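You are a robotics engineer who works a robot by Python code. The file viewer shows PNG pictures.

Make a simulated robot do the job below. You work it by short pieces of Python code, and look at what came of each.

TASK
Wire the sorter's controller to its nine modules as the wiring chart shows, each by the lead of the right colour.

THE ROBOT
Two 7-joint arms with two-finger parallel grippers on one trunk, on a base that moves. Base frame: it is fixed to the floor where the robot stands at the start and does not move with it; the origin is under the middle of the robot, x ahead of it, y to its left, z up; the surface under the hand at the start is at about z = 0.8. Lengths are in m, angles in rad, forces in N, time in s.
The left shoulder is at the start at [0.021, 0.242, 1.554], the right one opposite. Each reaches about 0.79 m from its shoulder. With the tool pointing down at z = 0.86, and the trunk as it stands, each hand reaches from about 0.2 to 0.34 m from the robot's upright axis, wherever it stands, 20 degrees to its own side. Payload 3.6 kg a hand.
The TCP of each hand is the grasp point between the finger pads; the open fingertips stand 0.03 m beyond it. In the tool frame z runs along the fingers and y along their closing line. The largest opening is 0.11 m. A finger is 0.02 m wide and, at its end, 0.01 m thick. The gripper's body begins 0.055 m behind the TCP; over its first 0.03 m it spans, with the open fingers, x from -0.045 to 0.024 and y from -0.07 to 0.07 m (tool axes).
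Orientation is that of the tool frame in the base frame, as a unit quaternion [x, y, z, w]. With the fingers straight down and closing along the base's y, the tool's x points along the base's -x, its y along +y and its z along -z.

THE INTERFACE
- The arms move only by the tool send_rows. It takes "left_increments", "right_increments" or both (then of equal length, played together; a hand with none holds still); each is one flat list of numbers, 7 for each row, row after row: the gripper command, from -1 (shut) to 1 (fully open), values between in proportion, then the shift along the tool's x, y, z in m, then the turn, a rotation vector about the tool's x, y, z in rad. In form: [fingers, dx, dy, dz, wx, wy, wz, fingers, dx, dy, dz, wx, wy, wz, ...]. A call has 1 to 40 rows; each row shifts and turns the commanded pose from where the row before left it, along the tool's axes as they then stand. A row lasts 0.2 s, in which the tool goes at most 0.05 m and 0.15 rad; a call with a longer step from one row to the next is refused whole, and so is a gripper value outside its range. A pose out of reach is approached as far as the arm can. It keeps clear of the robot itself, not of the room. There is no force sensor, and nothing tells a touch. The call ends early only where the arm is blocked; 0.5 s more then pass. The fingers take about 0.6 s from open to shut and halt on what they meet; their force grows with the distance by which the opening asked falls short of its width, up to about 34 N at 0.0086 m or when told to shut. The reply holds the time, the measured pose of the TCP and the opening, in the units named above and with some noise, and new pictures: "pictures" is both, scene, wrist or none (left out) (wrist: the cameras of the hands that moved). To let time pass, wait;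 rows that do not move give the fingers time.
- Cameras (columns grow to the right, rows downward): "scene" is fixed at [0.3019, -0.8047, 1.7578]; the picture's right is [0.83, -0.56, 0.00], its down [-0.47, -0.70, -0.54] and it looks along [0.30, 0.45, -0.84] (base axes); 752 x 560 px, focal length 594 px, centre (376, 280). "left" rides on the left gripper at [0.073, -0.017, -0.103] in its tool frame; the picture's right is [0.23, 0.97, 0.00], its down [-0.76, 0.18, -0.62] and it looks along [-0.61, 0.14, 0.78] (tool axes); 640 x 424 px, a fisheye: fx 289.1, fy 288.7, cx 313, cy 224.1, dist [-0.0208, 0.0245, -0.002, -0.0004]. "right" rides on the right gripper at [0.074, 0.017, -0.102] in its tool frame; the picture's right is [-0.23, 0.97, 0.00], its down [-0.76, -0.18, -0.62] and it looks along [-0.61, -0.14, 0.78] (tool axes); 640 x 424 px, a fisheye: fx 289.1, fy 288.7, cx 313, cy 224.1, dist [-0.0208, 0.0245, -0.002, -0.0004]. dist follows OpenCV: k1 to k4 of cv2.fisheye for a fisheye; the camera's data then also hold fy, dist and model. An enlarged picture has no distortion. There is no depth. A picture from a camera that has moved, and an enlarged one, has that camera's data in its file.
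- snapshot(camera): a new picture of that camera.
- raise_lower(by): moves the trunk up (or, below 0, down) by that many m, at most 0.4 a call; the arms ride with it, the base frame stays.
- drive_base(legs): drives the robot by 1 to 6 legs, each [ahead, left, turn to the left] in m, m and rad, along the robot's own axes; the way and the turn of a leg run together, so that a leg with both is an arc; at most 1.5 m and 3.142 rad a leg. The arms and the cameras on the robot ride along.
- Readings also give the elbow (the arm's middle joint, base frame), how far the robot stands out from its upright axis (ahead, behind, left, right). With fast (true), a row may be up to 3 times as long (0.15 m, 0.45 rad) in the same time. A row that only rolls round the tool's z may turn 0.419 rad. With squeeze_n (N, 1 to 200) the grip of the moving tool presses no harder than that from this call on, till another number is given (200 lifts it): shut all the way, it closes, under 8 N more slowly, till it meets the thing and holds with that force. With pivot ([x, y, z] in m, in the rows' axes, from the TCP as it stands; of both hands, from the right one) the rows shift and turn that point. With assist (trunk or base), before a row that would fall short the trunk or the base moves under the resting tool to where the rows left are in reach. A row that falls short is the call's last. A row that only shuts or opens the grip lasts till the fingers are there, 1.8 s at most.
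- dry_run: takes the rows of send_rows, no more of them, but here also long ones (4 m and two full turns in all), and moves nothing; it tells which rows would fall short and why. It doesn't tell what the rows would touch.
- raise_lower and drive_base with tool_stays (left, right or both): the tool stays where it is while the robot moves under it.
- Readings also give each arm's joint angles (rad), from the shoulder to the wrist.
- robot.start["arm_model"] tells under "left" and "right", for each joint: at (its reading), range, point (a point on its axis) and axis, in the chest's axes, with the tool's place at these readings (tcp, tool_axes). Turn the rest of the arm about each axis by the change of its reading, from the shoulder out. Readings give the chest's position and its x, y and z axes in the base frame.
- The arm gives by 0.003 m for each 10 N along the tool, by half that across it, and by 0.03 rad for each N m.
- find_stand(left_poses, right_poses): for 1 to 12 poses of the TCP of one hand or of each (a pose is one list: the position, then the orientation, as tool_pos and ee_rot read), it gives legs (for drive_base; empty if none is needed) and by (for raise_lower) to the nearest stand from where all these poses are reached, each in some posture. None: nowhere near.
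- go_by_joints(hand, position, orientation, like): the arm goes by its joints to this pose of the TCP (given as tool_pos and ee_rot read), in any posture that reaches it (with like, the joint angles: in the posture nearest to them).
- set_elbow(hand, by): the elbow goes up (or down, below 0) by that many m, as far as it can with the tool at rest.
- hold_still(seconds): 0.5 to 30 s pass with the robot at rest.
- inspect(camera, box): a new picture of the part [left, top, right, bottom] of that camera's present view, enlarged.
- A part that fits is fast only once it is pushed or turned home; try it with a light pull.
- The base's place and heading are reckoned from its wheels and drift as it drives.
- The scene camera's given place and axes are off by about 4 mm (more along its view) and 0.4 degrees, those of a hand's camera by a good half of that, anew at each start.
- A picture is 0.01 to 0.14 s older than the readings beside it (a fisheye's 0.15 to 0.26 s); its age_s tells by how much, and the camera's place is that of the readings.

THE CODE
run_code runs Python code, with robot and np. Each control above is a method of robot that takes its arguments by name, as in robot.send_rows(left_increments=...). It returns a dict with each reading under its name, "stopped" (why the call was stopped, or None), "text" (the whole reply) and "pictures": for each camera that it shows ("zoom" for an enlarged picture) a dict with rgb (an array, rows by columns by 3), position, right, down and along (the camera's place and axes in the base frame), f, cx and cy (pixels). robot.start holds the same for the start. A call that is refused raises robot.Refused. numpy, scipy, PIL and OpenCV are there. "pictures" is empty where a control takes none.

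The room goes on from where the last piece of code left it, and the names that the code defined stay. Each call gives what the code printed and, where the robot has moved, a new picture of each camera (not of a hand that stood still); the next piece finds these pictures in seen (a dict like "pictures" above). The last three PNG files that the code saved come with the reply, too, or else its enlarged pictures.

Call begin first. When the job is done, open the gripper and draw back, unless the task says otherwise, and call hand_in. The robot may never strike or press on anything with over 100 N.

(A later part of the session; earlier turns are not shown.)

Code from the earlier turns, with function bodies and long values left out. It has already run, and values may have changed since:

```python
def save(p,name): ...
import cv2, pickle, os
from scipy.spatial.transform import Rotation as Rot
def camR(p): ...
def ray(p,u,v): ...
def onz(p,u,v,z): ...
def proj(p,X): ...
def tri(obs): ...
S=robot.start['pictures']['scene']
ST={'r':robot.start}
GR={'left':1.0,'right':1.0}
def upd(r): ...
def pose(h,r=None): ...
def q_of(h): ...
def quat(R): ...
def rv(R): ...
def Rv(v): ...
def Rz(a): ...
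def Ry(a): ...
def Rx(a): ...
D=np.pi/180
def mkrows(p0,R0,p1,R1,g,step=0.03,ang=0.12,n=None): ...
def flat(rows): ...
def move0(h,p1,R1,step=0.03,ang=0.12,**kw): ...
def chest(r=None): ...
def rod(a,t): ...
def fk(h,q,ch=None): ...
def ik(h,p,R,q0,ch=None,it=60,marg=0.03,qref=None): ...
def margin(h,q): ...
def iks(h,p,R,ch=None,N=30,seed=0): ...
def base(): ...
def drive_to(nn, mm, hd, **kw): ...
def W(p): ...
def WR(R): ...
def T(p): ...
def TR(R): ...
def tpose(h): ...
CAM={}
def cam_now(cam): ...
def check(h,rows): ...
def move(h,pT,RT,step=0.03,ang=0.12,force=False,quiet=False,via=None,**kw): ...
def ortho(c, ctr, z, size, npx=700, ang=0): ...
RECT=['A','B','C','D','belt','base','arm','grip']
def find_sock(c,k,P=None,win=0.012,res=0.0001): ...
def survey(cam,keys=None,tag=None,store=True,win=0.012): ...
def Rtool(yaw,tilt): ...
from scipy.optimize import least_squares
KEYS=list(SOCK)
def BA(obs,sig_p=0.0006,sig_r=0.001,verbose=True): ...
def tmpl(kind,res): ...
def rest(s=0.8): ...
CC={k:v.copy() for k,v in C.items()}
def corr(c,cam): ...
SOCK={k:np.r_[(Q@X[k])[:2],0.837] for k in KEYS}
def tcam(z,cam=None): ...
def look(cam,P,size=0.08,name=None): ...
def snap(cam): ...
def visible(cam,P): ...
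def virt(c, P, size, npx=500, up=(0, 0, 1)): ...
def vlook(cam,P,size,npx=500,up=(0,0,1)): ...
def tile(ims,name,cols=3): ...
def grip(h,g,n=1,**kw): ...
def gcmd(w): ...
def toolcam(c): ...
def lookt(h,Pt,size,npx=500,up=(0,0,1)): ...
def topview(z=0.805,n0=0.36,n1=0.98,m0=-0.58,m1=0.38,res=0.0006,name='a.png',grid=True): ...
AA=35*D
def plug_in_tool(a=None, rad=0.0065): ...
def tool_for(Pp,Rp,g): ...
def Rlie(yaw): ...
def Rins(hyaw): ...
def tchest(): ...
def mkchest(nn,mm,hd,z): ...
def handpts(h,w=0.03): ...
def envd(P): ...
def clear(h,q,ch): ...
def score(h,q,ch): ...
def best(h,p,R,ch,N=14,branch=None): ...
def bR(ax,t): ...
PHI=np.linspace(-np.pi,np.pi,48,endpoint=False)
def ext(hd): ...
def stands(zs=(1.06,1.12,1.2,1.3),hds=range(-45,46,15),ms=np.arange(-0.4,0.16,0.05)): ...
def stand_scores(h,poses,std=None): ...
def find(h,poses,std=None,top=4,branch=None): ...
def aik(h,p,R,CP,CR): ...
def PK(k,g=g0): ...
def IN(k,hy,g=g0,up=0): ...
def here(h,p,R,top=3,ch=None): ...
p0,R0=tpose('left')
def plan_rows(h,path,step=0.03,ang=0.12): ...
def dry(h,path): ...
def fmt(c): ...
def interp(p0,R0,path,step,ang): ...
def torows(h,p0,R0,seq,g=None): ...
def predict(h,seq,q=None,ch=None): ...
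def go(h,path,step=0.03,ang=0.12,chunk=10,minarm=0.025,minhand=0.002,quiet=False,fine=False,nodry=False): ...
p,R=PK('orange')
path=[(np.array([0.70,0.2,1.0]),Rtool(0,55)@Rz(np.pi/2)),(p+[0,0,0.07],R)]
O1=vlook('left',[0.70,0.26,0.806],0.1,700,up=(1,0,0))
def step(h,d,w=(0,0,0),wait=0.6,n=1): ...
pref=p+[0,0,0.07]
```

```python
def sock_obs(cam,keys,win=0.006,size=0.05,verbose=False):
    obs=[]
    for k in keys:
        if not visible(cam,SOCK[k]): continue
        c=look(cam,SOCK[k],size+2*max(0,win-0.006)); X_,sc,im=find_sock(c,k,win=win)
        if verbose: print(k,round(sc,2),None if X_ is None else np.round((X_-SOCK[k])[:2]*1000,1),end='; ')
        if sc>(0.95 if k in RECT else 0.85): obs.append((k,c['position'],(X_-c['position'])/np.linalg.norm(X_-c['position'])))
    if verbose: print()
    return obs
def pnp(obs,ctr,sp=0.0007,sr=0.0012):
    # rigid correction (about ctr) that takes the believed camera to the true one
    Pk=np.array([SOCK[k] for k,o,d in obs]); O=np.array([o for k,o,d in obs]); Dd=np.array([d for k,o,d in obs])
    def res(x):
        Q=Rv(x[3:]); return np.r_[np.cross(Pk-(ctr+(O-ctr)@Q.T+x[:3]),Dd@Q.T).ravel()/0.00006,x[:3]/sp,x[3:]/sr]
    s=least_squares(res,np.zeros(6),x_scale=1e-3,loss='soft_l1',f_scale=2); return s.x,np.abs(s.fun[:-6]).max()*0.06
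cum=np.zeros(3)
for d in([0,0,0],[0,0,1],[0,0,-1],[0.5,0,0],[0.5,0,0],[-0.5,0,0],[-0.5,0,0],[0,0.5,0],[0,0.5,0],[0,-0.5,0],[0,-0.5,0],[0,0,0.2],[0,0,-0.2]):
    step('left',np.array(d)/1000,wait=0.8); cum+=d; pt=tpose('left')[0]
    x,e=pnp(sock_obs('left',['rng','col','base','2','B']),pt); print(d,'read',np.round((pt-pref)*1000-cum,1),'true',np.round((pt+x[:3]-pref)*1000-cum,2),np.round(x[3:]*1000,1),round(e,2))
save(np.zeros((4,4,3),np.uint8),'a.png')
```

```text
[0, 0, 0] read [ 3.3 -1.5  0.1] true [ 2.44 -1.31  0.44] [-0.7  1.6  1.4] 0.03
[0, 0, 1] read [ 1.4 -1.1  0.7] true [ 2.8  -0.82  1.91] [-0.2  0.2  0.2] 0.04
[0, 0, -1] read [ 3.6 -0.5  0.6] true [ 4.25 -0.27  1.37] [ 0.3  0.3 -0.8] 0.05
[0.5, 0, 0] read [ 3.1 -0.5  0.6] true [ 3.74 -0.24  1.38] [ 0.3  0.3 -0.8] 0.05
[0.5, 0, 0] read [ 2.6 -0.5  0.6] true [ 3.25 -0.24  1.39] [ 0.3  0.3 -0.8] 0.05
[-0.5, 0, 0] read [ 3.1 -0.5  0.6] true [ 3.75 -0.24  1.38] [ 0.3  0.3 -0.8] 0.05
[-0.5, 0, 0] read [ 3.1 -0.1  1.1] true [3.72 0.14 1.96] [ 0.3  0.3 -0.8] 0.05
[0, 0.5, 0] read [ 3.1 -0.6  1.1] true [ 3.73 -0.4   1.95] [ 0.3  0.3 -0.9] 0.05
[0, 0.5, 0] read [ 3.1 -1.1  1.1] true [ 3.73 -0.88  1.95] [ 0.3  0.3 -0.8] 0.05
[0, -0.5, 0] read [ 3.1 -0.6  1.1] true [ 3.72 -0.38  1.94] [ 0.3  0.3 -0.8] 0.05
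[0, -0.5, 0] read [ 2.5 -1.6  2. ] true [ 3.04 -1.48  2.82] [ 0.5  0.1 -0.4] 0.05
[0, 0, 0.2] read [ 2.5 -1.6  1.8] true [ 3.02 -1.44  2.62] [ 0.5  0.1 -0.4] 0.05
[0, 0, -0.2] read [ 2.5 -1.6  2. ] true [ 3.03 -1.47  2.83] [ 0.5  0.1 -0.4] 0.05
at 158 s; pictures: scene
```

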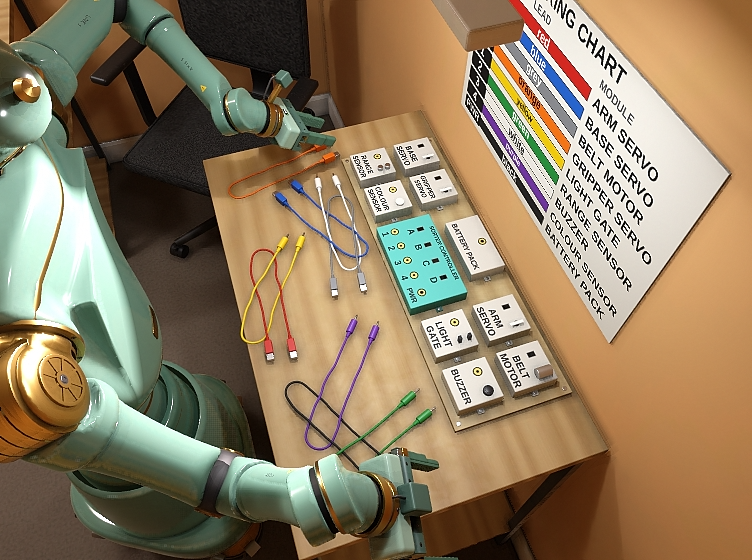

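```python
from scipy.spatial import ConvexHull
COR={}
def cor_of(h):
    if h in COR:
        x,ctr,(p0,R0)=COR[h]; p,R=tpose(h)
        if np.linalg.norm(p-p0)<0.00035: return x,ctr
    return np.zeros(6),np.zeros(3)
def true_pose(h):
    x,ctr=cor_of(h); p,R=tpose(h); Q=Rv(x[3:]); return ctr+Q@(p-ctr)+x[:3],Q@R
_look=look
def look(cam,P,size=0.08,name=None):
    c=_look(cam,P,size,name)
    if cam!='scene':
        x,ctr=cor_of(cam); Q=Rv(x[3:]); c['position']=ctr+Q@(c['position']-ctr)+x[:3]
        for k in('right','down','along'): c[k]=Q@c[k]
        c['tool']=true_pose(cam)
    return c
USED=set()
def near_keys(h,n=6):
    c=tcam(cam_now(h),h); ks=[k for k in KEYS if k not in USED and visible(h,SOCK[k])]
    return sorted(ks,key=lambda k:np.linalg.norm(SOCK[k]-c['position']))[:n]
def fix(h,keys=None,win=0.006,verbose=False,**kw):
    COR.pop(h,None); obs=sock_obs(h,keys or near_keys(h),win=win,verbose=verbose); p,R=tpose(h)
    if not obs: print('fix: no socket seen'); return None
    x,e=pnp(obs,p,**kw); COR[h]=(x,p,(p,R)); print('fix',h,[o[0] for o in obs],np.round(x*1000,1),'res',round(e,2)); return x
DIM={'rect':dict(L=0.026,W=0.015,H=0.012,l=0.012,w=0.0124,h=0.0084,c=0.001,sl=0.010,r1=0.0037,r2=0.0027),
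     'round':dict(L=0.025,W=0.013,H=0.013,l=0.012,w=0.0035,h=0.0035,c=0.001,sl=0.010,r1=0.0037,r2=0.0027)}
_t=np.linspace(0,2*np.pi,32,endpoint=False)
def circ(x,r): return np.stack([np.full_like(_t,x),r*np.cos(_t),r*np.sin(_t)],1)
def rect(x,a,b): return np.array([[x,s*a/2,t*b/2] for s in(1,-1) for t in(1,-1)])
def parts(kind,d=None):
    d=d or DIM[kind]; e=0.0005
    if kind=='rect':
        body=np.vstack([rect(0,d['W']-2*e,d['H']-2*e),rect(-e,d['W'],d['H']-2*e),rect(-e,d['W']-2*e,d['H']),rect(-d['L']+e,d['W'],d['H']-2*e),rect(-d['L']+e,d['W']-2*e,d['H']),rect(-d['L'],d['W']-2*e,d['H']-2*e)])
        tip=np.vstack([rect(0,d['w'],d['h']),rect(d['l']-1.5*d['c'],d['w'],d['h']),rect(d['l'],d['w']-2*d['c'],d['h']-2*d['c'])])
    else:
        r=d['W']/2; body=np.vstack([circ(0,r-e),circ(-e,r),circ(-d['L']+e,r),circ(-d['L'],r-e)]); r=d['w']/2
        tip=np.vstack([circ(0,r)]+[circ(d['l']-r+r*np.sin(a),r*np.cos(a)) for a in(0,0.4,0.8,1.2,1.5)])
    return [body,tip,np.vstack([circ(-d['L'],d['r1']),circ(-d['L']-d['sl'],d['r2'])])]
def finger_hulls(v,h):
    if v.get('tool') is None: return []
    p,R=v['tool']; w=v.get('width',ST['r'][h+'_width'])/2; out=[]
    for s in(1,-1):
        for (z0,z1,t) in((0.0,0.0305,0.0115),(-0.055,0.002,0.017)):
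            out.append(p+np.array([[x,s*y,z] for x in(-0.0105,0.0105) for y in(w,w+t) for z in(z0,z1)])@R.T)
    out.append(p+np.array([[x,y,z] for x in(-0.021,0.021) for y in(-0.057,0.057) for z in(-0.0545,-0.07)])@R.T)
    return out
def inside(poly,pts,m=0):
    hl=ConvexHull(poly); return (pts@hl.equations[:,:2].T+hl.equations[:,2]).max(1)<m
def samples(v,kind,P,R,d=None,use=(0,1,2),sp=7,zmin=None):
    pr=parts(kind,d); U=[proj(v,P+x@R.T) for x in pr]; occ=[proj(v,f) for f in (finger_hulls(v,v['cam']) if v.get('cam') in('left','right') else [])]+v.get('occ',[]); out=[]
    for k in use:
        hl=ConvexHull(U[k]); vs=hl.vertices; a=vs; b=np.roll(vs,-1); ln=np.linalg.norm(U[k][b]-U[k][a],axis=1); cs=np.r_[0,np.cumsum(ln)]
        s=np.arange(sp/2,cs[-1],sp); i=np.searchsorted(cs,s)-1; t=(s-cs[i])/ln[i]; u=U[k][a[i]]*(1-t[:,None])+U[k][b[i]]*t[:,None]
        tg=(U[k][b[i]]-U[k][a[i]])/ln[i][:,None]; nr=np.stack([tg[:,1],-tg[:,0]],1); keep=(u>12).all(1)&(u<np.array(v['rgb'].shape[1::-1])-12).all(1)
        for j in range(3):
            if j!=k and not(k==0 and j==1 and (v['position']-P)@R[:,0]<0): keep&=~inside(U[j],u,3)
        for f in occ: keep&=~inside(f,u,4)
        Xw=P+(pr[k][a[i]]*(1-t[:,None])+pr[k][b[i]]*t[:,None])@R.T
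        if zmin is not None: keep&=Xw[:,2]>zmin
        if k==2: keep&=(Xw-P)@R[:,0]>-(d or DIM[kind])['L']-0.008
        out+=[(k,a[ii],b[ii],tt,uu,nn) for ii,tt,uu,nn in zip(i[keep],t[keep],u[keep],nr[keep])]
    return out
def edge_img(v):
    if 'lab' not in v:
        f=cv2.GaussianBlur(v['rgb'].astype(np.float32),(0,0),1.0)+12; s=f.sum(2,keepdims=True)
        v['lab']=np.concatenate([f/s*6,np.log(s)*v.get('lw',0.5)],2).astype(np.float32)
    return v['lab']
def find_edges(v,sm,rng):
    u=np.array([s[4] for s in sm]); nr=np.array([s[5] for s in sm]); t=np.arange(-rng-1,rng+1.01,0.5); E=edge_img(v); tg=np.stack([-nr[:,1],nr[:,0]],1); pr=0
    for o in(-2,0,2):
        xy=(u[:,None]+nr[:,None]*t[None,:,None]+tg[:,None]*o-0.5).astype(np.float32); pr=pr+cv2.remap(E,xy[...,0],xy[...,1],cv2.INTER_LINEAR,borderMode=cv2.BORDER_REPLICATE)/3
    g=np.linalg.norm(pr[:,4:]-pr[:,:-4],axis=2); tt=t[2:-2]; j=(g*np.exp(-0.5*(tt/(rng*0.9))**2)).argmax(1)
    return u+nr*tt[j][:,None],g[np.arange(len(j)),j]
def fit_plug(views,kind,P,R,sig,dims=(),d=None,rngs=(1.6,1.0,0.6,0.4,0.3),use=(0,1,2),zmin=None,prior=None):
    # sig: prior widths of shift (3) and turn (3) in the plug's own axes
    d=dict(d or DIM[kind]); P0,R0=(P.copy(),R.copy()) if prior is None else prior; sig=np.array(sig,float)
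    x=np.r_[R0.T@(P-P0),rv(R0.T@R),[d[k] for k in dims]]
    def un(x):
        dd=dict(d); dd.update(dict(zip(dims,x[6:]))); return P0+R0@x[:3],R0@Rv(x[3:6]),dd
    for rg in rngs:
        Pc,Rc,dc=un(x); dat=[]
        for v in views:
            ppm=v['f']/np.linalg.norm(Pc-v['position'])/1000; sm=samples(v,kind,Pc,Rc,dc,use,sp=max(3,0.6*ppm),zmin=zmin)
            if len(sm)<5: continue
            e,g=find_edges(v,sm,max(2.5,rg*ppm)); off=np.cumsum([0]+[len(p) for p in parts(kind,dc)]); k=np.array([s[0] for s in sm])
            dat.append((v,off[k]+[s[1] for s in sm],off[k]+[s[2] for s in sm],np.array([s[3] for s in sm])[:,None],e,np.array([s[5] for s in sm]),np.clip(g/0.25,0,1)*np.where(k==0,1,0.5)*v.get('wt',1)/ppm))
        def res(x):
            Pc,Rc,dc=un(x); Xm=Pc+np.vstack(parts(kind,dc))@Rc.T; r=[]
            for v,a,b,t,e,nr,w in dat:
                U=proj(v,Xm); r.append(((U[a]*(1-t)+U[b]*t-e)*nr).sum(1)*w)
            r=np.concatenate(r); c=0.25*rg; r=np.sign(r)*c*np.sqrt(np.log1p((r/c)**2))/0.25
            return np.r_[r,x[:6]/sig]
        s=least_squares(res,x,x_scale=np.r_[[1e-3]*3,[0.03]*3,[1e-3]*len(dims)],diff_step=None,max_nfev=25); x=s.x
    Pc,Rc,dc=un(x); return Pc,Rc,dc,np.median(abs(s.fun[:-6]))*0.25
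def draw(v,kind,P,R,d=None,col=(0,255,255)):
    im=v['rgb'].copy()
    for s in samples(v,kind,P,R,d,sp=6): cv2.circle(im,(int(s[4][0]),int(s[4][1])),1,col,-1)
    return im
def pview(cam,P,R,size=0.065,npx=560,up=None):
    v=vlook(cam,P-0.008*R[:,0],size,npx,up=R[:,0] if up is None else up)
    if cam!='scene': v['width']=ST['r'][cam+'_width']
    return v
P=onz(O1,527,217,0.8115); P[2]=0.8055; R=Rlie(8); print(P)
fix('left'); VV=[pview('left',P,R)]
pp,RR=PK('orange')
for dd,yw in(([0.0,0.07,0.06],-25),([0.03,-0.07,0.07],40)):
    go('left',(pp+dd,Rz(yw*D)@RR)); grip('left',1,2); rest(); fix('left'); VV.append(pview('left',P,R))
VV.append(pview('scene',P,R))
P1,R1,d1,e=fit_plug(VV[:3],'rect',P,R,[.003,.003,.003,.05,.05,.1],dims=('L','W','H','l','w','h','r1','r2'),rngs=(2,1.6,1,0.6,0.4,0.3)); print(P1,rv(R1)/D,{k:round(v*1000,2) for k,v in d1.items()},e)
tile([draw(v,'rect',P1,R1,d1) for v in VV],'a.png',2)
```

```text
[0.7174 0.2344 0.8055]
fix left ['rng', 'col', 'base', '1', 'grip', 'A'] [ 0.6  0.   1.   2.1  0.5 -0.4] res 0.13
left err mm [-0.9  0.2  1.4] deg [ 0.42 -0.06 -0.15] q [ 1.79  1.39 -2.22  1.81  0.18 -0.16 -1.73] {'hand': 0.083, 'arm': 0.102, 'wall': 0.378, 'body': 0.276, 'lim': 0.344, 'elbow': 1.81}
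fix left ['rng', 'base', 'col', 'grip'] [-0.4  0.9  0.9  0.4  3.   1.3] res 0.05
left err mm [ 0.3  0.8 -0.8] deg [ 0.38  0.23 -0.06] q [ 1.46  0.65 -1.76  1.78  1.21 -2.2  -0.3 ] {'hand': 0.063, 'arm': 0.151, 'wall': 0.302, 'body': 0.225, 'lim': 0.666, 'elbow': 1.775}
fix left ['rng', 'base', 'grip'] [ 0.7 -0.1 -0.2  0.4  1.1 -1.1] res 0.04
[0.7157 0.2354 0.8076] [ 0.5821  0.3916 11.8715] {'L': np.float64(25.6), 'W': np.float64(13.01), 'H': np.float64(15.07), 'l': np.float64(11.29), 'w': np.float64(11.83), 'h': np.float64(7.72), 'c': 1.0, 'sl': 10.0, 'r1': np.float64(4.08), 'r2': np.float64(2.96)} 0.03313372477214502
at 165 s; pictures: scene, left, a.png
```

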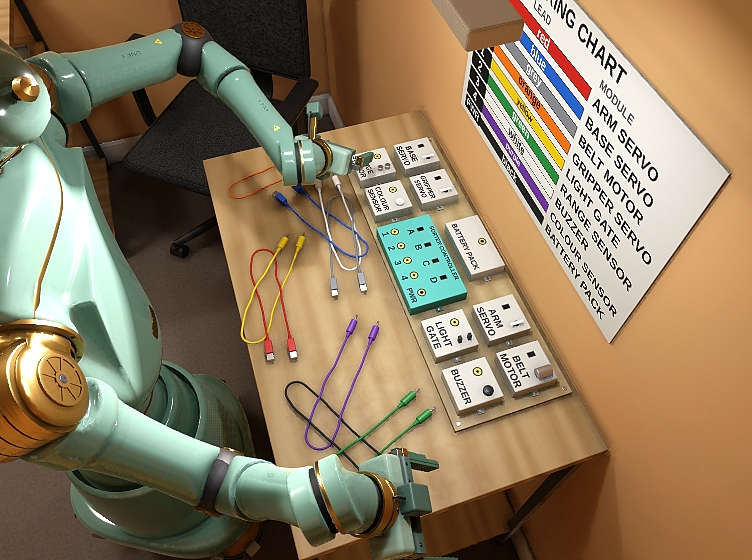

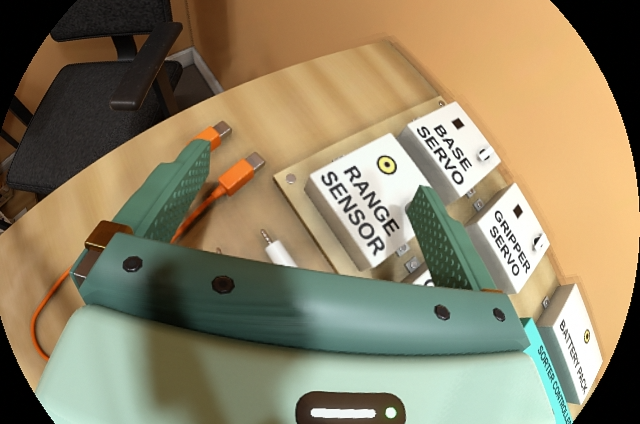

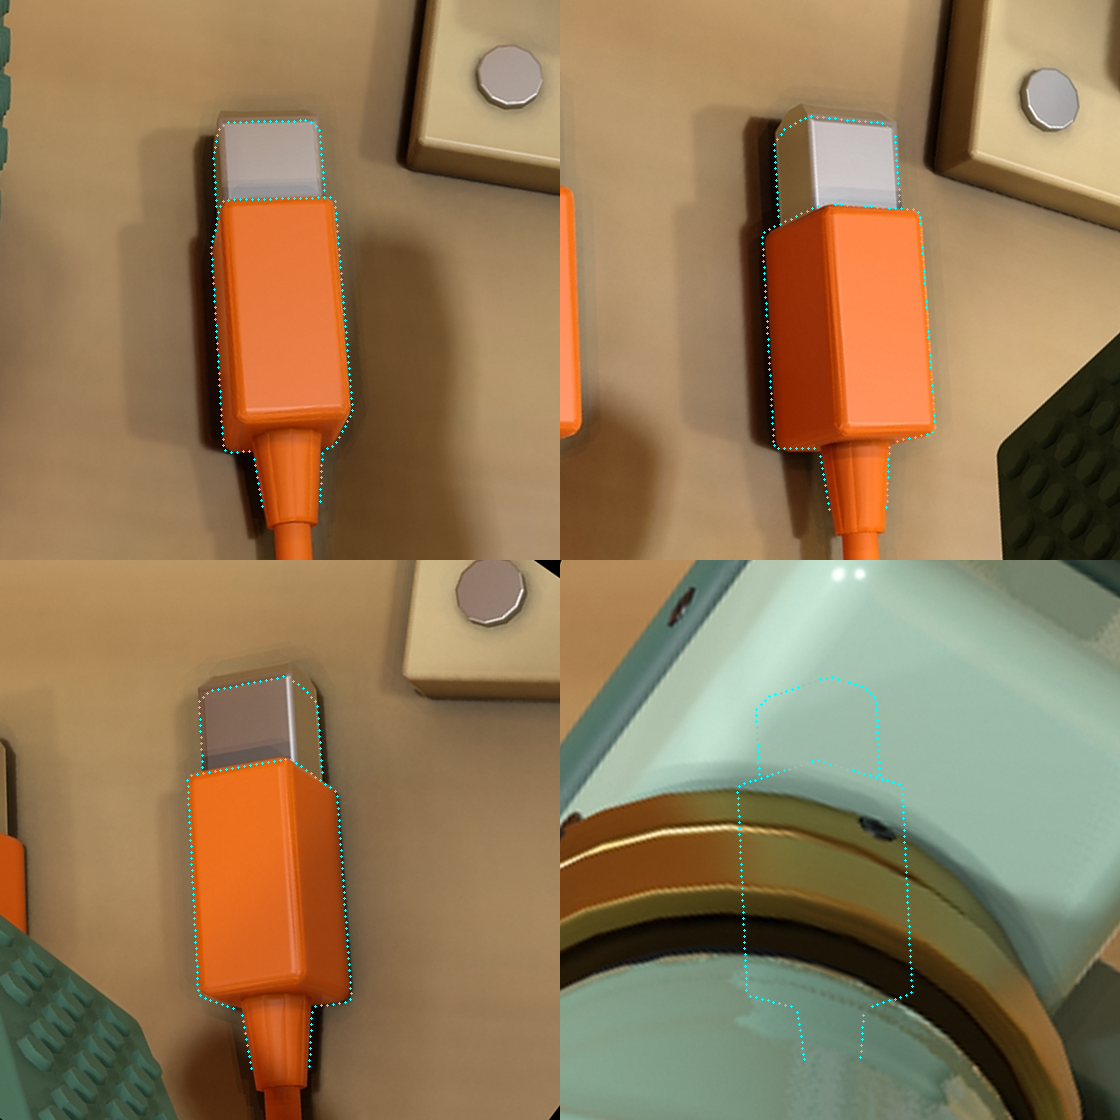

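```python
ZT=0.800
DIM['rect'].update(L=0.0258,W=0.013,H=0.015,l=0.013,w=0.012,h=0.008,c=0.0012,r1=0.0039,r2=0.0028)
P1,R1,d1,e=fit_plug(VV[:3],'rect',P1,R1,[.003,.003,.003,.05,.05,.1],dims=('L','W','H','w','h'),rngs=(0.6,0.4,0.3)); print(P1,rv(R1)/D,{k:round(v*1000,2) for k,v in d1.items()},e)
def grasp_of(kind,a=None,gap=0.0012):
    a=a or AA; rad=DIM[kind]['H']/2
    ex=np.array([np.sin(a),0,np.cos(a)]); ez=np.array([np.cos(a),0,-np.sin(a)]); ey=np.cross(ez,ex)
    along=0.01*np.sin(a)+0.03*np.cos(a)+0.0025; hgt=0.01*np.cos(a)+0.03*np.sin(a)+gap
    return along*ex+(rad-hgt)*ez,np.array([ex,ey,ez]).T
def yaw_of(R): return np.arctan2(R[1,0],R[0,0])/D
def goto_true(h,p,R,**kw):
    # go so that the TRUE pose becomes p,R (uses the last camera fix)
    pr,Rr=tpose(h); pt,Rt=true_pose(h); go(h,(pr+(p-pt),R@Rt.T@Rr),**kw)
PL={'P':P1,'R':R1,'kind':'rect'}
pp,RR=tool_for(P1,Rlie(yaw_of(R1)),grasp_of('rect')); print(pp)
go('left',(pp+[0,0,0.05],RR)); grip('left',gcmd(0.034),2)
go('left',(pp+[0,0,0.012],RR),step=0.015); rest(); fix('left')
v=pview('left',P1,R1); P2,R2,_,e=fit_plug([v],'rect',P1,R1,[.002,.002,.0005,.02,.01,.05]); print(P2,rv(R2)/D,e)
print('to go',(tool_for(P2,Rlie(yaw_of(R2)),grasp_of('rect'))[0]-true_pose('left')[0])*1000)
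tile([draw(v,'rect',P2,R2),vlook('scene',P2,0.1,560)],'a.png')
```

```text
[0.7157 0.2354 0.8077] [ 0.5771  0.2737 11.9168] {'L': np.float64(25.61), 'W': np.float64(12.97), 'H': np.float64(15.15), 'l': 13.0, 'w': np.float64(11.84), 'h': np.float64(7.71), 'c': 1.2, 'sl': 10.0, 'r1': 3.9, 'r2': 2.8} 0.02946751833459868
[0.6836 0.2286 0.8268]
left err mm [ 0.8 -1.3 -1.4] deg [-0.3  -0.26 -0.11] q [ 1.52  1.12 -1.97  2.04  0.42 -1.22 -0.99] {'hand': 0.073, 'arm': 0.135, 'wall': 0.377, 'body': 0.265, 'lim': 0.476, 'elbow': 2.037}
left err mm [-0.4 -0.3  0.5] deg [-0.18 -0.13  0.1 ] q [ 1.46  1.07 -2.01  1.95  0.31 -1.19 -0.9 ] {'hand': 0.035, 'arm': 0.098, 'wall': 0.378, 'body': 0.262, 'lim': 0.554, 'elbow': 1.953}
fix left ['rng', 'col', 'base'] [-0.1  0.2  0.4  0.1  2.2 -0.6] res 0.07
[0.7159 0.2354 0.8075] [ 0.1227  0.3231 11.7539] 0.024056637747717914
to go [  0.7638   0.4968 -13.2081]
at 169 s; pictures: scene, left, a.png
```

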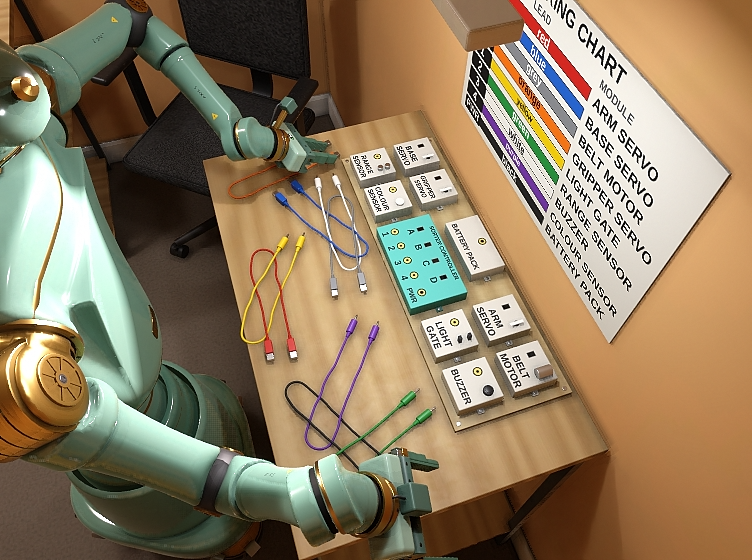

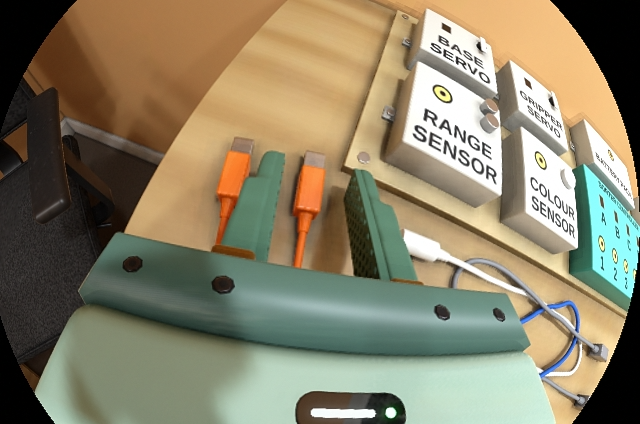

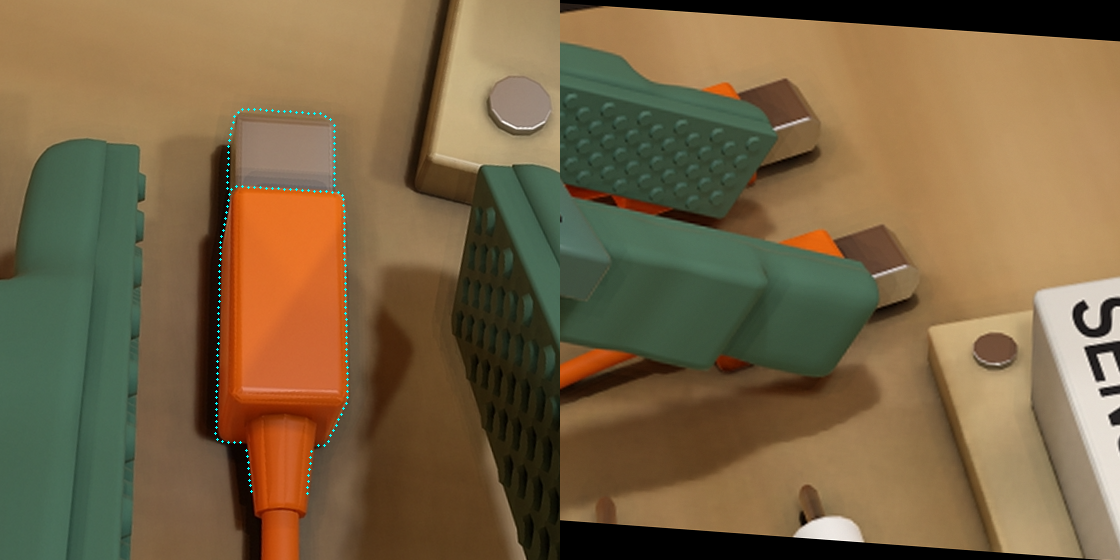

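```python
DIM['rect'].update(L=0.0256,W=0.013,H=0.015,l=0.013,w=0.0119,h=0.0078,c=0.0015)
pp,RR=tool_for(P2,Rlie(yaw_of(R2)),grasp_of('rect'))
goto_true('left',pp,RR,step=0.007); rest(); fix('left'); print('to go',(pp-true_pose('left')[0])*1000)
print(grip('left',gcmd(0.02),1), grip('left',-1,1)); rest(); print(ST['r']['left_width']); fix('left')
v=pview('left',P2,R2); P3,R3,_,e=fit_plug([v],'rect',P2,R2,[.002,.002,.0005,.03,.01,.05]); print(P3,rv(R3)/D,e)
pt,Rt=true_pose('left'); HOLD={'left':('rect',Rt.T@(P3-pt),Rt.T@R3)}; print(HOLD,grasp_of('rect'))
tile([draw(v,'rect',P3,R3),vlook('scene',P3,0.1,560)],'a.png')
```

```text
left err mm [ 0.2 -0.  -0.6] deg [ 0.3  -0.25  0.18] q [ 1.43  1.05 -2.01  1.92  0.28 -1.19 -0.88] {'hand': 0.022, 'arm': 0.084, 'wall': 0.376, 'body': 0.26, 'lim': 0.554, 'elbow': 1.915}
fix left ['rng', 'col'] [-0.8 -0.8 -1.   0.   0.2 -0.2] res 0.01
to go [1.0059 0.806  2.0005]
0.0198 0.0116
0.0116
fix left ['rng', 'col'] [-0.7 -0.7 -1.  -0.   0.2 -0.2] res 0.01
[0.7155 0.2352 0.8075] [ 0.179   0.3302 12.0185] 0.01760000385180102
{'left': ('rect', array([ 0.0054, -0.0005,  0.0378]), array([[ 0.5646, -0.0014,  0.8254],
       [-0.0037, -1.    ,  0.0008],
       [ 0.8254, -0.0035, -0.5646]]))} (array([0.0032, 0.    , 0.0378]), array([[ 0.5736,  0.    ,  0.8192],
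       [ 0.    , -1.    ,  0.    ],
       [ 0.8192,  0.    , -0.5736]]))
at 173 s; pictures: scene, left, a.png
```

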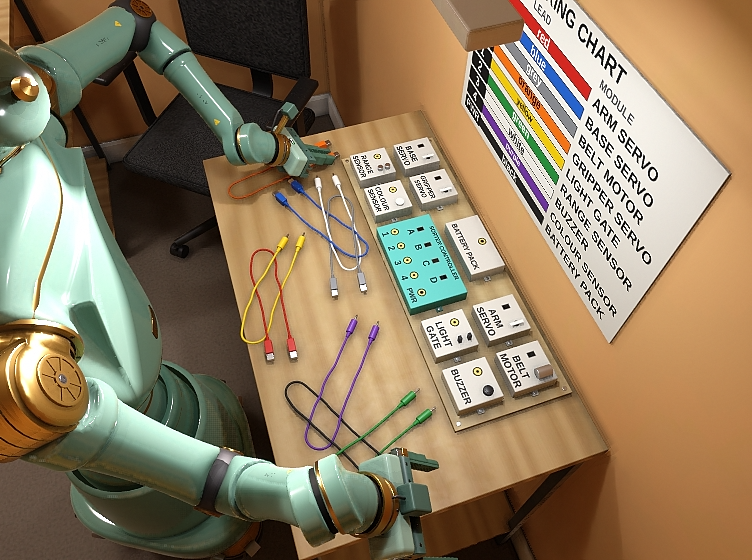

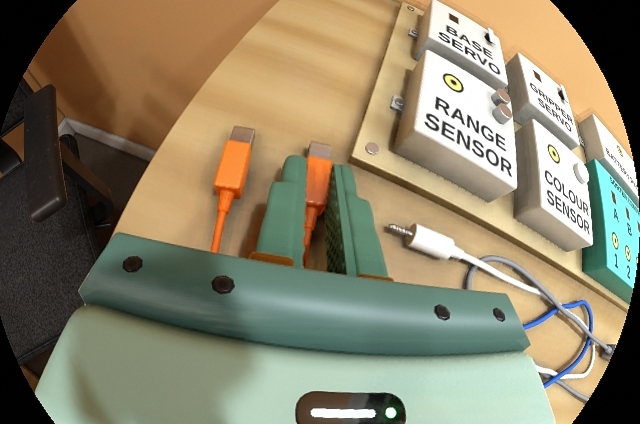

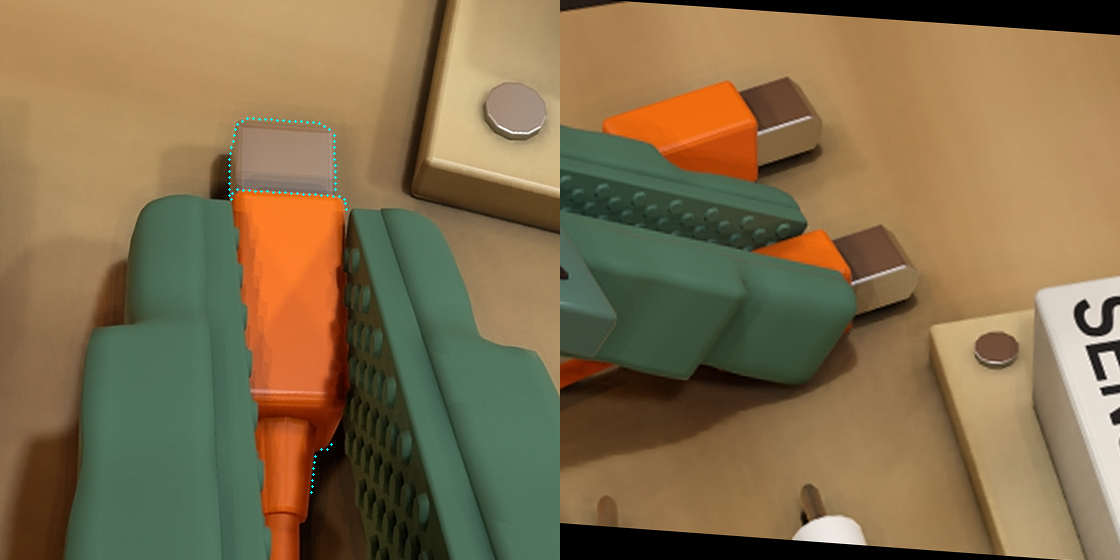

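```python
def G(h): return HOLD[h][1],HOLD[h][2]
def inhand(h,name=None,sig=(.002,.001,.0004,.02,.02,.03),store=False,rngs=(1.2,0.8,0.5,0.3)):
    kind,Pt,Rt=HOLD[h]; v=toolcam(look(h,true_pose(h)[0]+true_pose(h)[1]@Pt,0.065)); v=virt(v,Pt-0.003*Rt[:,0],0.05,560,up=Rt[:,0]); v['tool']=(np.zeros(3),np.eye(3)); v['width']=ST['r'][h+'_width']+0.001
    P,R,_,e=fit_plug([v],kind,Pt,Rt,sig,rngs=rngs)
    print('in hand: shift mm',np.round(Rt.T@(P-Pt)*1000,2),'turn deg',np.round(rv(Rt.T@R)/D,1),'res',round(e,3),'width',ST['r'][h+'_width'])
    if store: HOLD[h]=(kind,P,R)
    return draw(v,kind,P,R)
im0=inhand('left')
pt,Rt=tpose('left')
go('left',(pt+[0,0,0.07],Rt),step=0.015)
path=[tool_for(np.array([0.70,0.22,0.90]),Rins(-90),G('left'))]
print(predict('left',interp(*tpose('left'),path,0.03,0.12)),dry('left',path))
go('left',path,ang=0.1); rest()
im1=inhand('left'); tile([im0,im1],'a.png'); look('scene',[0.62,0.24,0.85],0.45,'b.png')
```

```text
in hand: shift mm [ 0.02  0.12 -0.03] turn deg [-0.7  0.1 -0.2] res 0.016 width 0.0116
left err mm [-1.   1.5  0.4] deg [ 0.02  0.16 -0.1 ] q [ 1.59  1.15 -2.    2.08  0.47 -1.24 -1.02] {'hand': 0.091, 'arm': 0.154, 'wall': 0.377, 'body': 0.267, 'lim': 0.436, 'elbow': 2.077}
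(True, array([ 1.7122,  0.9881, -1.816 ,  1.1958,  2.7107, -1.4875, -1.1204]), {'hand': 0.099, 'arm': 0.111, 'wall': 0.208, 'body': 0.258, 'lim': 0.152, 'elbow': 1.196}) every row is in reach
left err mm [ 3.3 -0.7 -1.6] deg [ 0.09  0.19 -0.17] q [ 1.7   0.98 -1.79  1.18  2.7  -1.5  -1.11] {'hand': 0.108, 'arm': 0.109, 'wall': 0.206, 'body': 0.257, 'lim': 0.158, 'elbow': 1.185}
in hand: shift mm [-1.6   0.08 -0.12] turn deg [-0.5  0.7 -1.1] res 0.037 width 0.0116
at 181 s; pictures: scene, left, a.png, b.png
```

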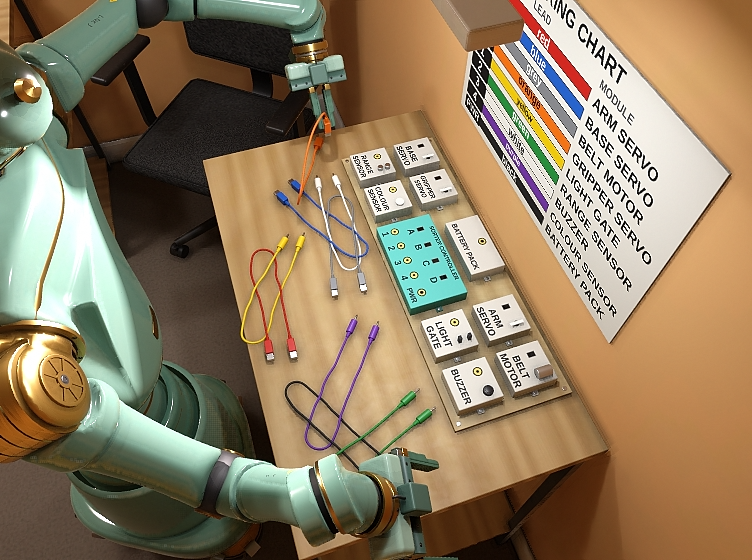

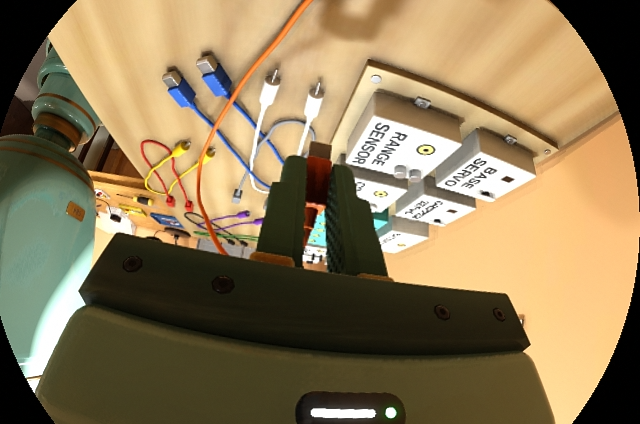

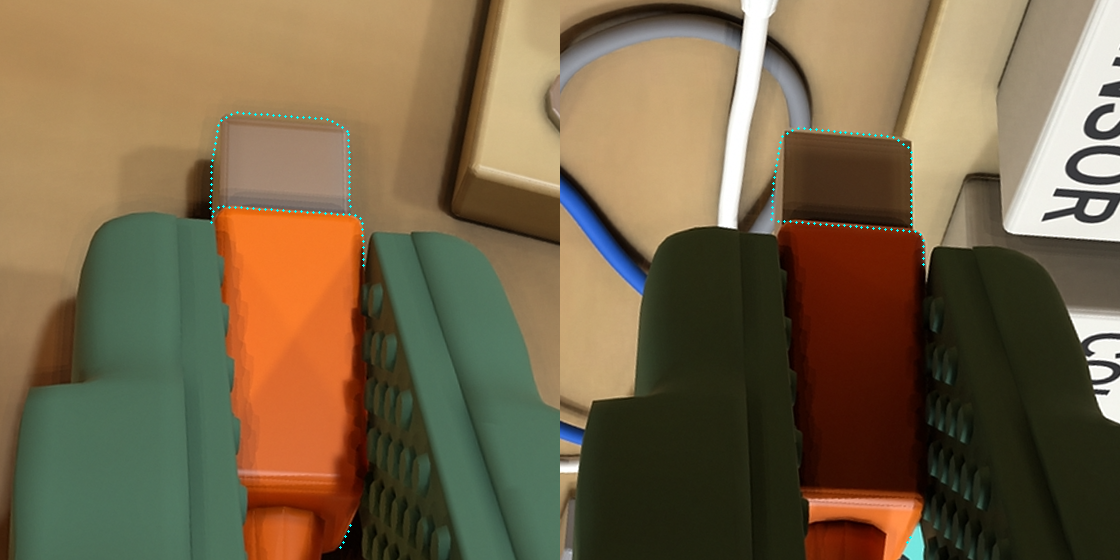

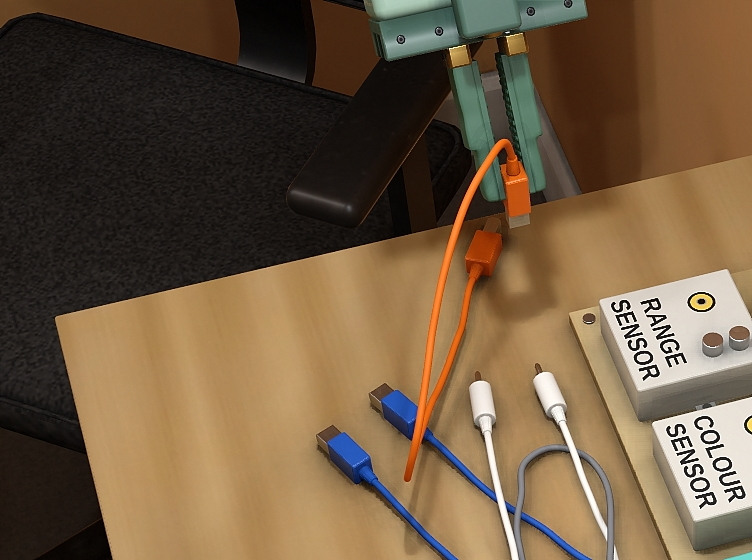

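```python
CAMT={h:(CAM[h][0]+CAM[h][1]@CC[h][:3],CAM[h][1]@Rv(CC[h][3:])) for h in('left','right')}
TRUE={}
def setcam(c,h,p,R):
    t,Q=CAMT[h]; c['position']=p+R@t; c['right'],c['down'],c['along']=(R@Q).T; c['tool']=(p,R); return c
def true_pose(h):
    return TRUE[h] if h in TRUE else tpose(h)
def look(cam,P,size=0.08,name=None):
    P=np.array(P,float)
    c=tcam(S,'scene') if cam=='scene' else setcam(dict(CAM[cam][2]),cam,*true_pose(cam))
    u=proj(c,P); dist=np.linalg.norm(P-c['position']); s=max(size/dist*c['f']/2,25)
    Wd,Ht=(752,560) if cam=='scene' else (640,424); sy=s*560/752 if cam=='scene' else s
    box=[max(0,u[0]-s),max(0,u[1]-sy),min(Wd,u[0]+s),min(Ht,u[1]+sy)]
    z=robot.inspect(camera=cam,box=[int(round(b)) for b in box])['pictures']['zoom']
    c=tcam(z,cam) if cam=='scene' else setcam(dict(z),cam,*true_pose(cam)); c['cam']=cam
    if name: save(c,name)
    return c
_send=robot.send_rows
def upd(r,keep=False):
    if 'left_tool_pos' in r:
        old=ST['r']; ST['r']=r
        for h in list(TRUE):
            if not keep: TRUE.pop(h)
    if r.get('stopped'): print('STOPPED:',r['stopped'])
    return r
def rest(s=0.8): return upd(robot.hold_still(seconds=s),keep=True)
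def fix(h,keys=None,win=0.006,verbose=False,**kw):
    TRUE.pop(h,None); obs=sock_obs(h,keys or near_keys(h),win=win,verbose=verbose); p,R=tpose(h)
    if not obs: print('fix: no socket seen'); return None
    x,e=pnp(obs,p,**kw); TRUE[h]=(p+x[:3],Rv(x[3:])@R); print('fix',h,[o[0] for o in obs],np.round(x*1000,1),'res',round(e,2)); return x
rest(1.0)
im1=inhand('left'); fix('left')
P,R=true_pose('left'); Pp,Rp=P+R@HOLD['left'][1],R@HOLD['left'][2]
v=pview('scene',Pp,Rp); Pq,Rq,_,e=fit_plug([v],'rect',Pp,Rp,[.001,.001,.001,.02,.02,.02]); print(Rp.T@(Pq-Pp)*1000,rv(Rp.T@Rq)/D,e)
tile([im1,draw(v,'rect',Pp,Rp),draw(v,'rect',Pq,Rq)],'a.png')
TV=topview(n0=0.42,n1=0.98,m0=-0.05,m1=0.4,name='b.png')
```

```text
in hand: shift mm [-1.92 -0.64 -0.09] turn deg [-0.2  0.8 -0.3] res 0.04 width 0.0116
fix left ['rng', 'base', 'col', 'grip'] [-1.2  1.   0.9 -0.4  1.8  0.3] res 0.04
[ 0.1754 -0.9037 -0.3783] [ 0.136  -0.4353 -0.559 ] 0.03590856636531328
at 182 s; pictures: scene, a.png, b.png
```

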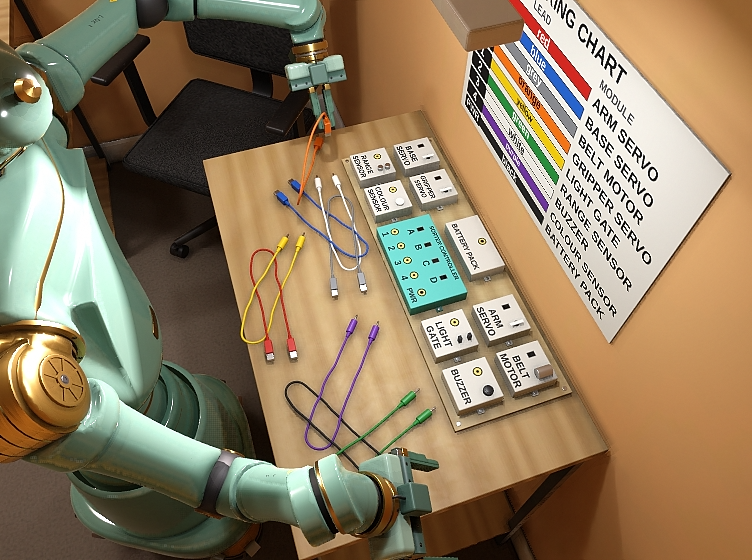

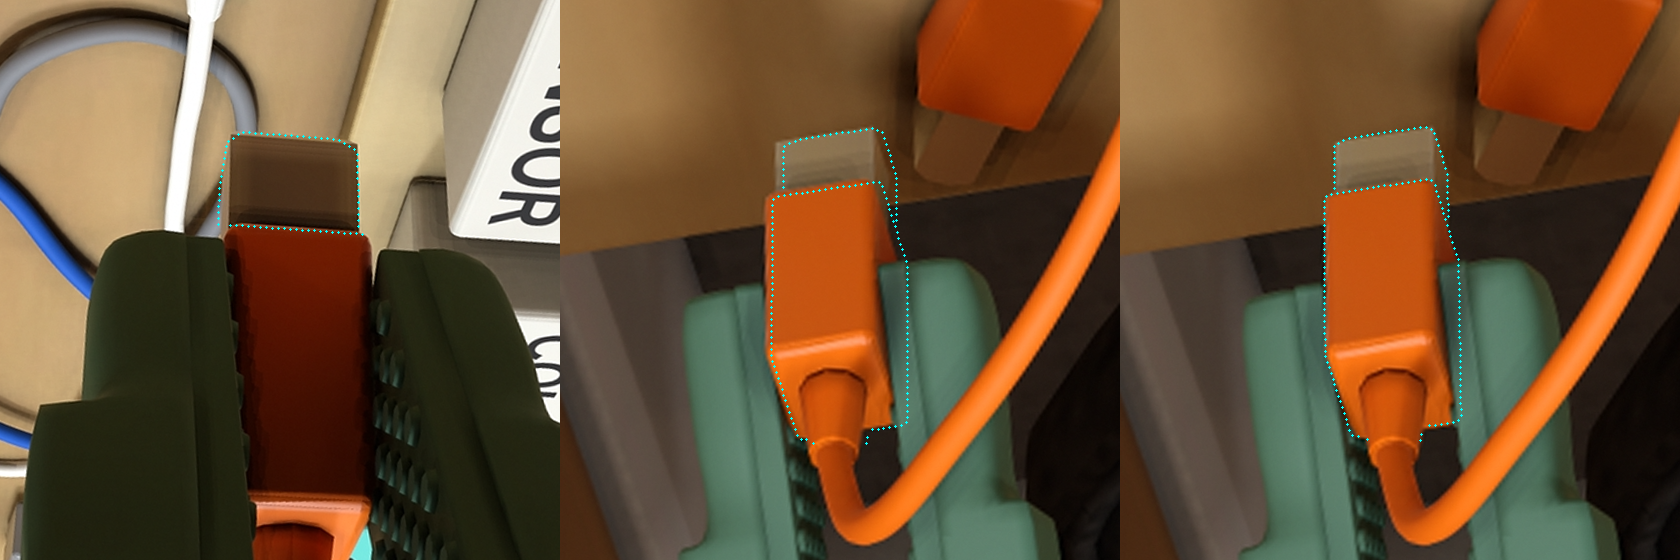

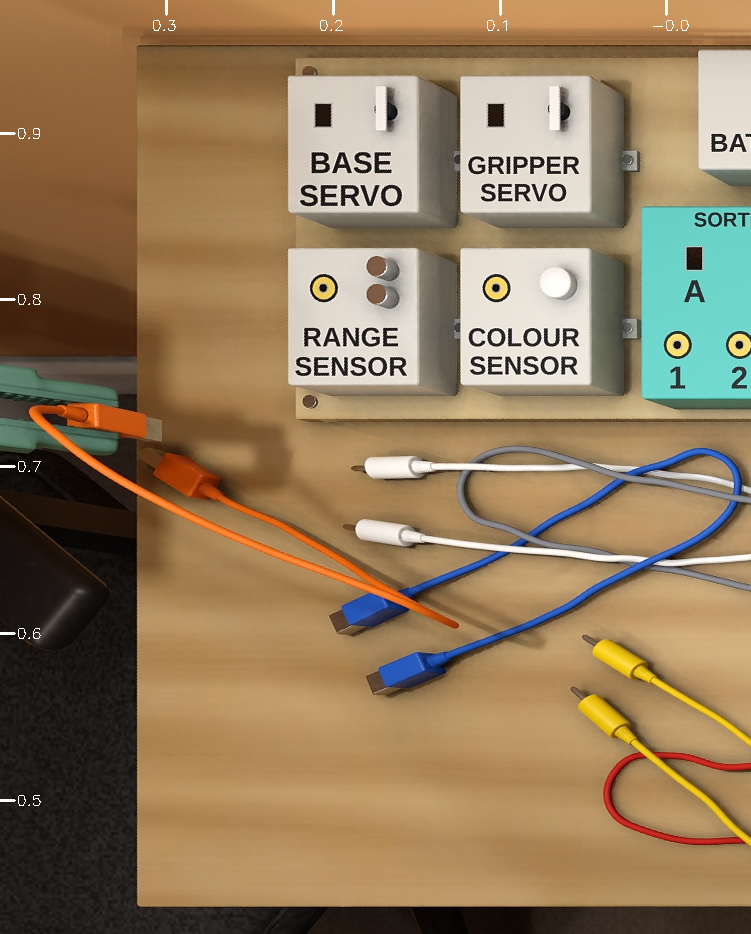

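```python
z=robot.snapshot(camera='left')['pictures']['left']; print(z['position']-cam_now('left')['position'])
def held_pose(h):
    P,R=true_pose(h); return P+R@HOLD[h][1],R@HOLD[h][2]
def refit(h,cams,sig=(.002,.001,.002,.02,.03,.03),store=True,rngs=(2,1.4,0.8,0.5,0.3),size=0.06):
    kind=HOLD[h][0]; Pp,Rp=held_pose(h); vs=[]
    for cam in cams:
        v=vlook(cam,Pp-0.003*Rp[:,0],size,560,up=-Rp[:,0])
        if cam!='scene': v['width']=ST['r'][cam+'_width']+0.001
        if cam!=h:
            P,R=true_pose(h); side=np.sign((v['position']-P)@R[:,1]); fh=finger_hulls(dict(tool=(P,R),width=ST['r'][h+'_width']+0.001),h)
            v['occ']=[proj(v,f) for f in (fh[:2] if side>0 else fh[2:4])+fh[4:]]
        vs.append(v)
    Pq,Rq,_,e=fit_plug(vs,kind,Pp,Rp,sig,rngs=rngs); P,R=true_pose(h)
    print('refit: shift mm',np.round(Rp.T@(Pq-Pp)*1000,2),'turn deg',np.round(rv(Rp.T@Rq)/D,1),'res',round(e,3),'in tool',R.T@(Pq-P))
    if store: HOLD[h]=(kind,R.T@(Pq-P),R.T@Rq)
    return [draw(v,kind,Pq,Rq) for v in vs]
tile(refit('left',['left','scene']),'a.png')
tile(refit('left',['left'],store=False),'b.png')
```

```text
[-0.0008  0.0004 -0.0002]
refit: shift mm [-0.99 -0.69 -1.6 ] turn deg [-0.1  0.1 -0.7] res 0.045 in tool [0.0035 0.0002 0.0379]
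refit: shift mm [ 0.28 -0.34 -0.68] turn deg [-0.1  1.1  0.1] res 0.021 in tool [0.0031 0.0005 0.0385]
at 182 s; pictures: a.png, b.png
```

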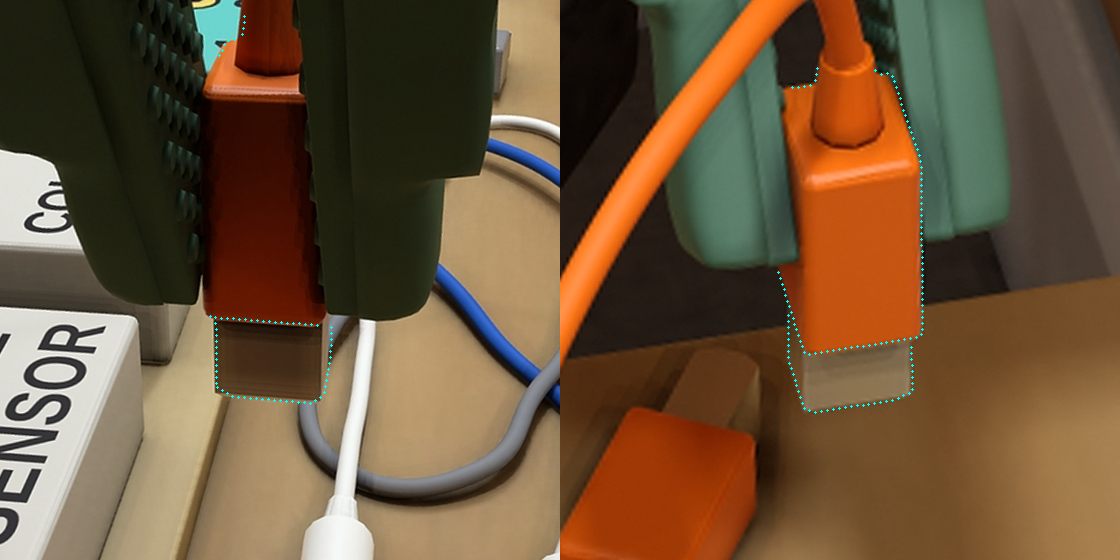

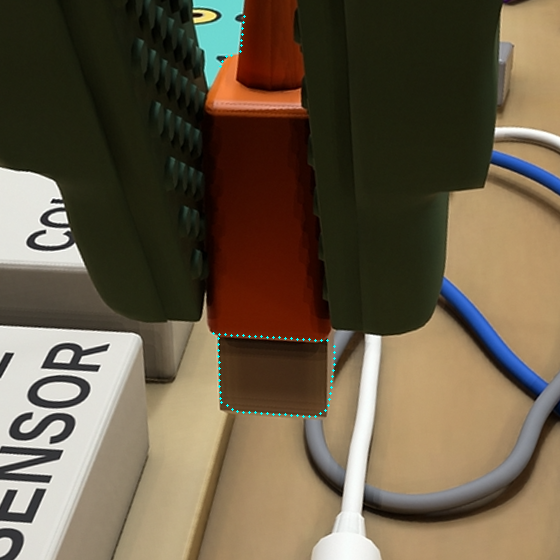

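```python
go('right',[(np.array([0.62,-0.40,0.99]),Rtool(30,45)),(np.array([0.62,-0.12,0.99]),Rtool(75,45))])
SAMP={'left':[],'right':[]}
rng_=np.random.default_rng(0); acc=np.zeros(3)
for i in range(12):
    d=rng_.normal(size=3)*0.002-acc if i<11 else -acc; acc=acc+d
    upd(robot.send_rows(left_increments=[GR['left'],*map(float,d),0,0,0],right_increments=[GR['right'],*map(float,d),0,0,0])); rest(0.5)
    for h in SAMP:
        c=robot.snapshot(camera=h)['pictures'][h]; p,R=pose(h); SAMP[h].append((R.T@(c['position']-p),R.T@camR(c)))
for h in SAMP:
    t=np.array([s[0] for s in SAMP[h]]); Qs=Rot.from_matrix([s[1] for s in SAMP[h]]); Qm=Qs.mean()
    print(h,t.mean(0)*1000,t.std(0)*1000,CAM[h][0]*1000,(Qs*Qm.inv()).as_rotvec().std(0),rv(Qm.as_matrix()@CAM[h][1].T))
old=CAMT['left']
for h in SAMP:
    CAM[h]=(np.mean([s[0] for s in SAMP[h]],0),Rot.from_matrix([s[1] for s in SAMP[h]]).mean().as_matrix(),CAM[h][2])
CAMT={h:(CAM[h][0]+CAM[h][1]@CC[h][:3],CAM[h][1]@Rv(CC[h][3:])) for h in('left','right')}
k,Pt,Rt=HOLD['left']; Q=CAMT['left'][1]@old[1].T; HOLD['left']=(k,Q@(Pt-old[0])+CAMT['left'][0],Q@Rt); print(HOLD)
def campose(h):
    c=robot.snapshot(camera=h)['pictures'][h]; R=Rot.from_matrix(camR(c)@CAM[h][1].T).as_matrix(); return T(c['position']-R@CAM[h][0]),TR(R)
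def fix(h,keys=None,win=0.006,verbose=False,**kw):
    p,R=TRUE[h]=campose(h); obs=sock_obs(h,keys if keys is not None else near_keys(h),win=win,verbose=verbose)
    if not obs: print('fix: no socket seen'); return None
    x,e=pnp(obs,p,**kw); TRUE[h]=(p+x[:3],Rv(x[3:])@R); print('fix',h,[o[0] for o in obs],np.round(x*1000,1),'res',round(e,2)); return x
save(vlook('right',[0.62,0.18,0.86],0.3,800),'a.png')
```

```text
right err mm [ 1.2  4.  -0.9] deg [-0.54  0.15 -0.29] q [ 0.64 -0.21 -0.21  1.97  2.72  2.57  1.46] {'hand': 0.18, 'arm': 0.062, 'wall': 0.322, 'body': 0.055, 'lim': 0.141, 'elbow': 1.969}
left [  72.9124  -17.3616 -103.2729] [0.8128 1.0095 0.8329] [  73.6  -16.8 -102.9] [0.0011 0.0009 0.0011] [ 0.0002 -0.0017 -0.0009]
right [  74.1848   16.605  -103.151 ] [0.8093 0.5749 0.8925] [  72.8931   15.1    -103.546 ] [0.0016 0.0012 0.0013] [ 0.0014 -0.0026 -0.    ]
{'left': ('rect', array([ 0.0026, -0.0003,  0.0374]), array([[ 0.5619,  0.0032,  0.8271],
       [ 0.0072, -1.    , -0.001 ],
       [ 0.8271,  0.0066, -0.5619]]))}
at 199 s; pictures: scene, right, a.png
```

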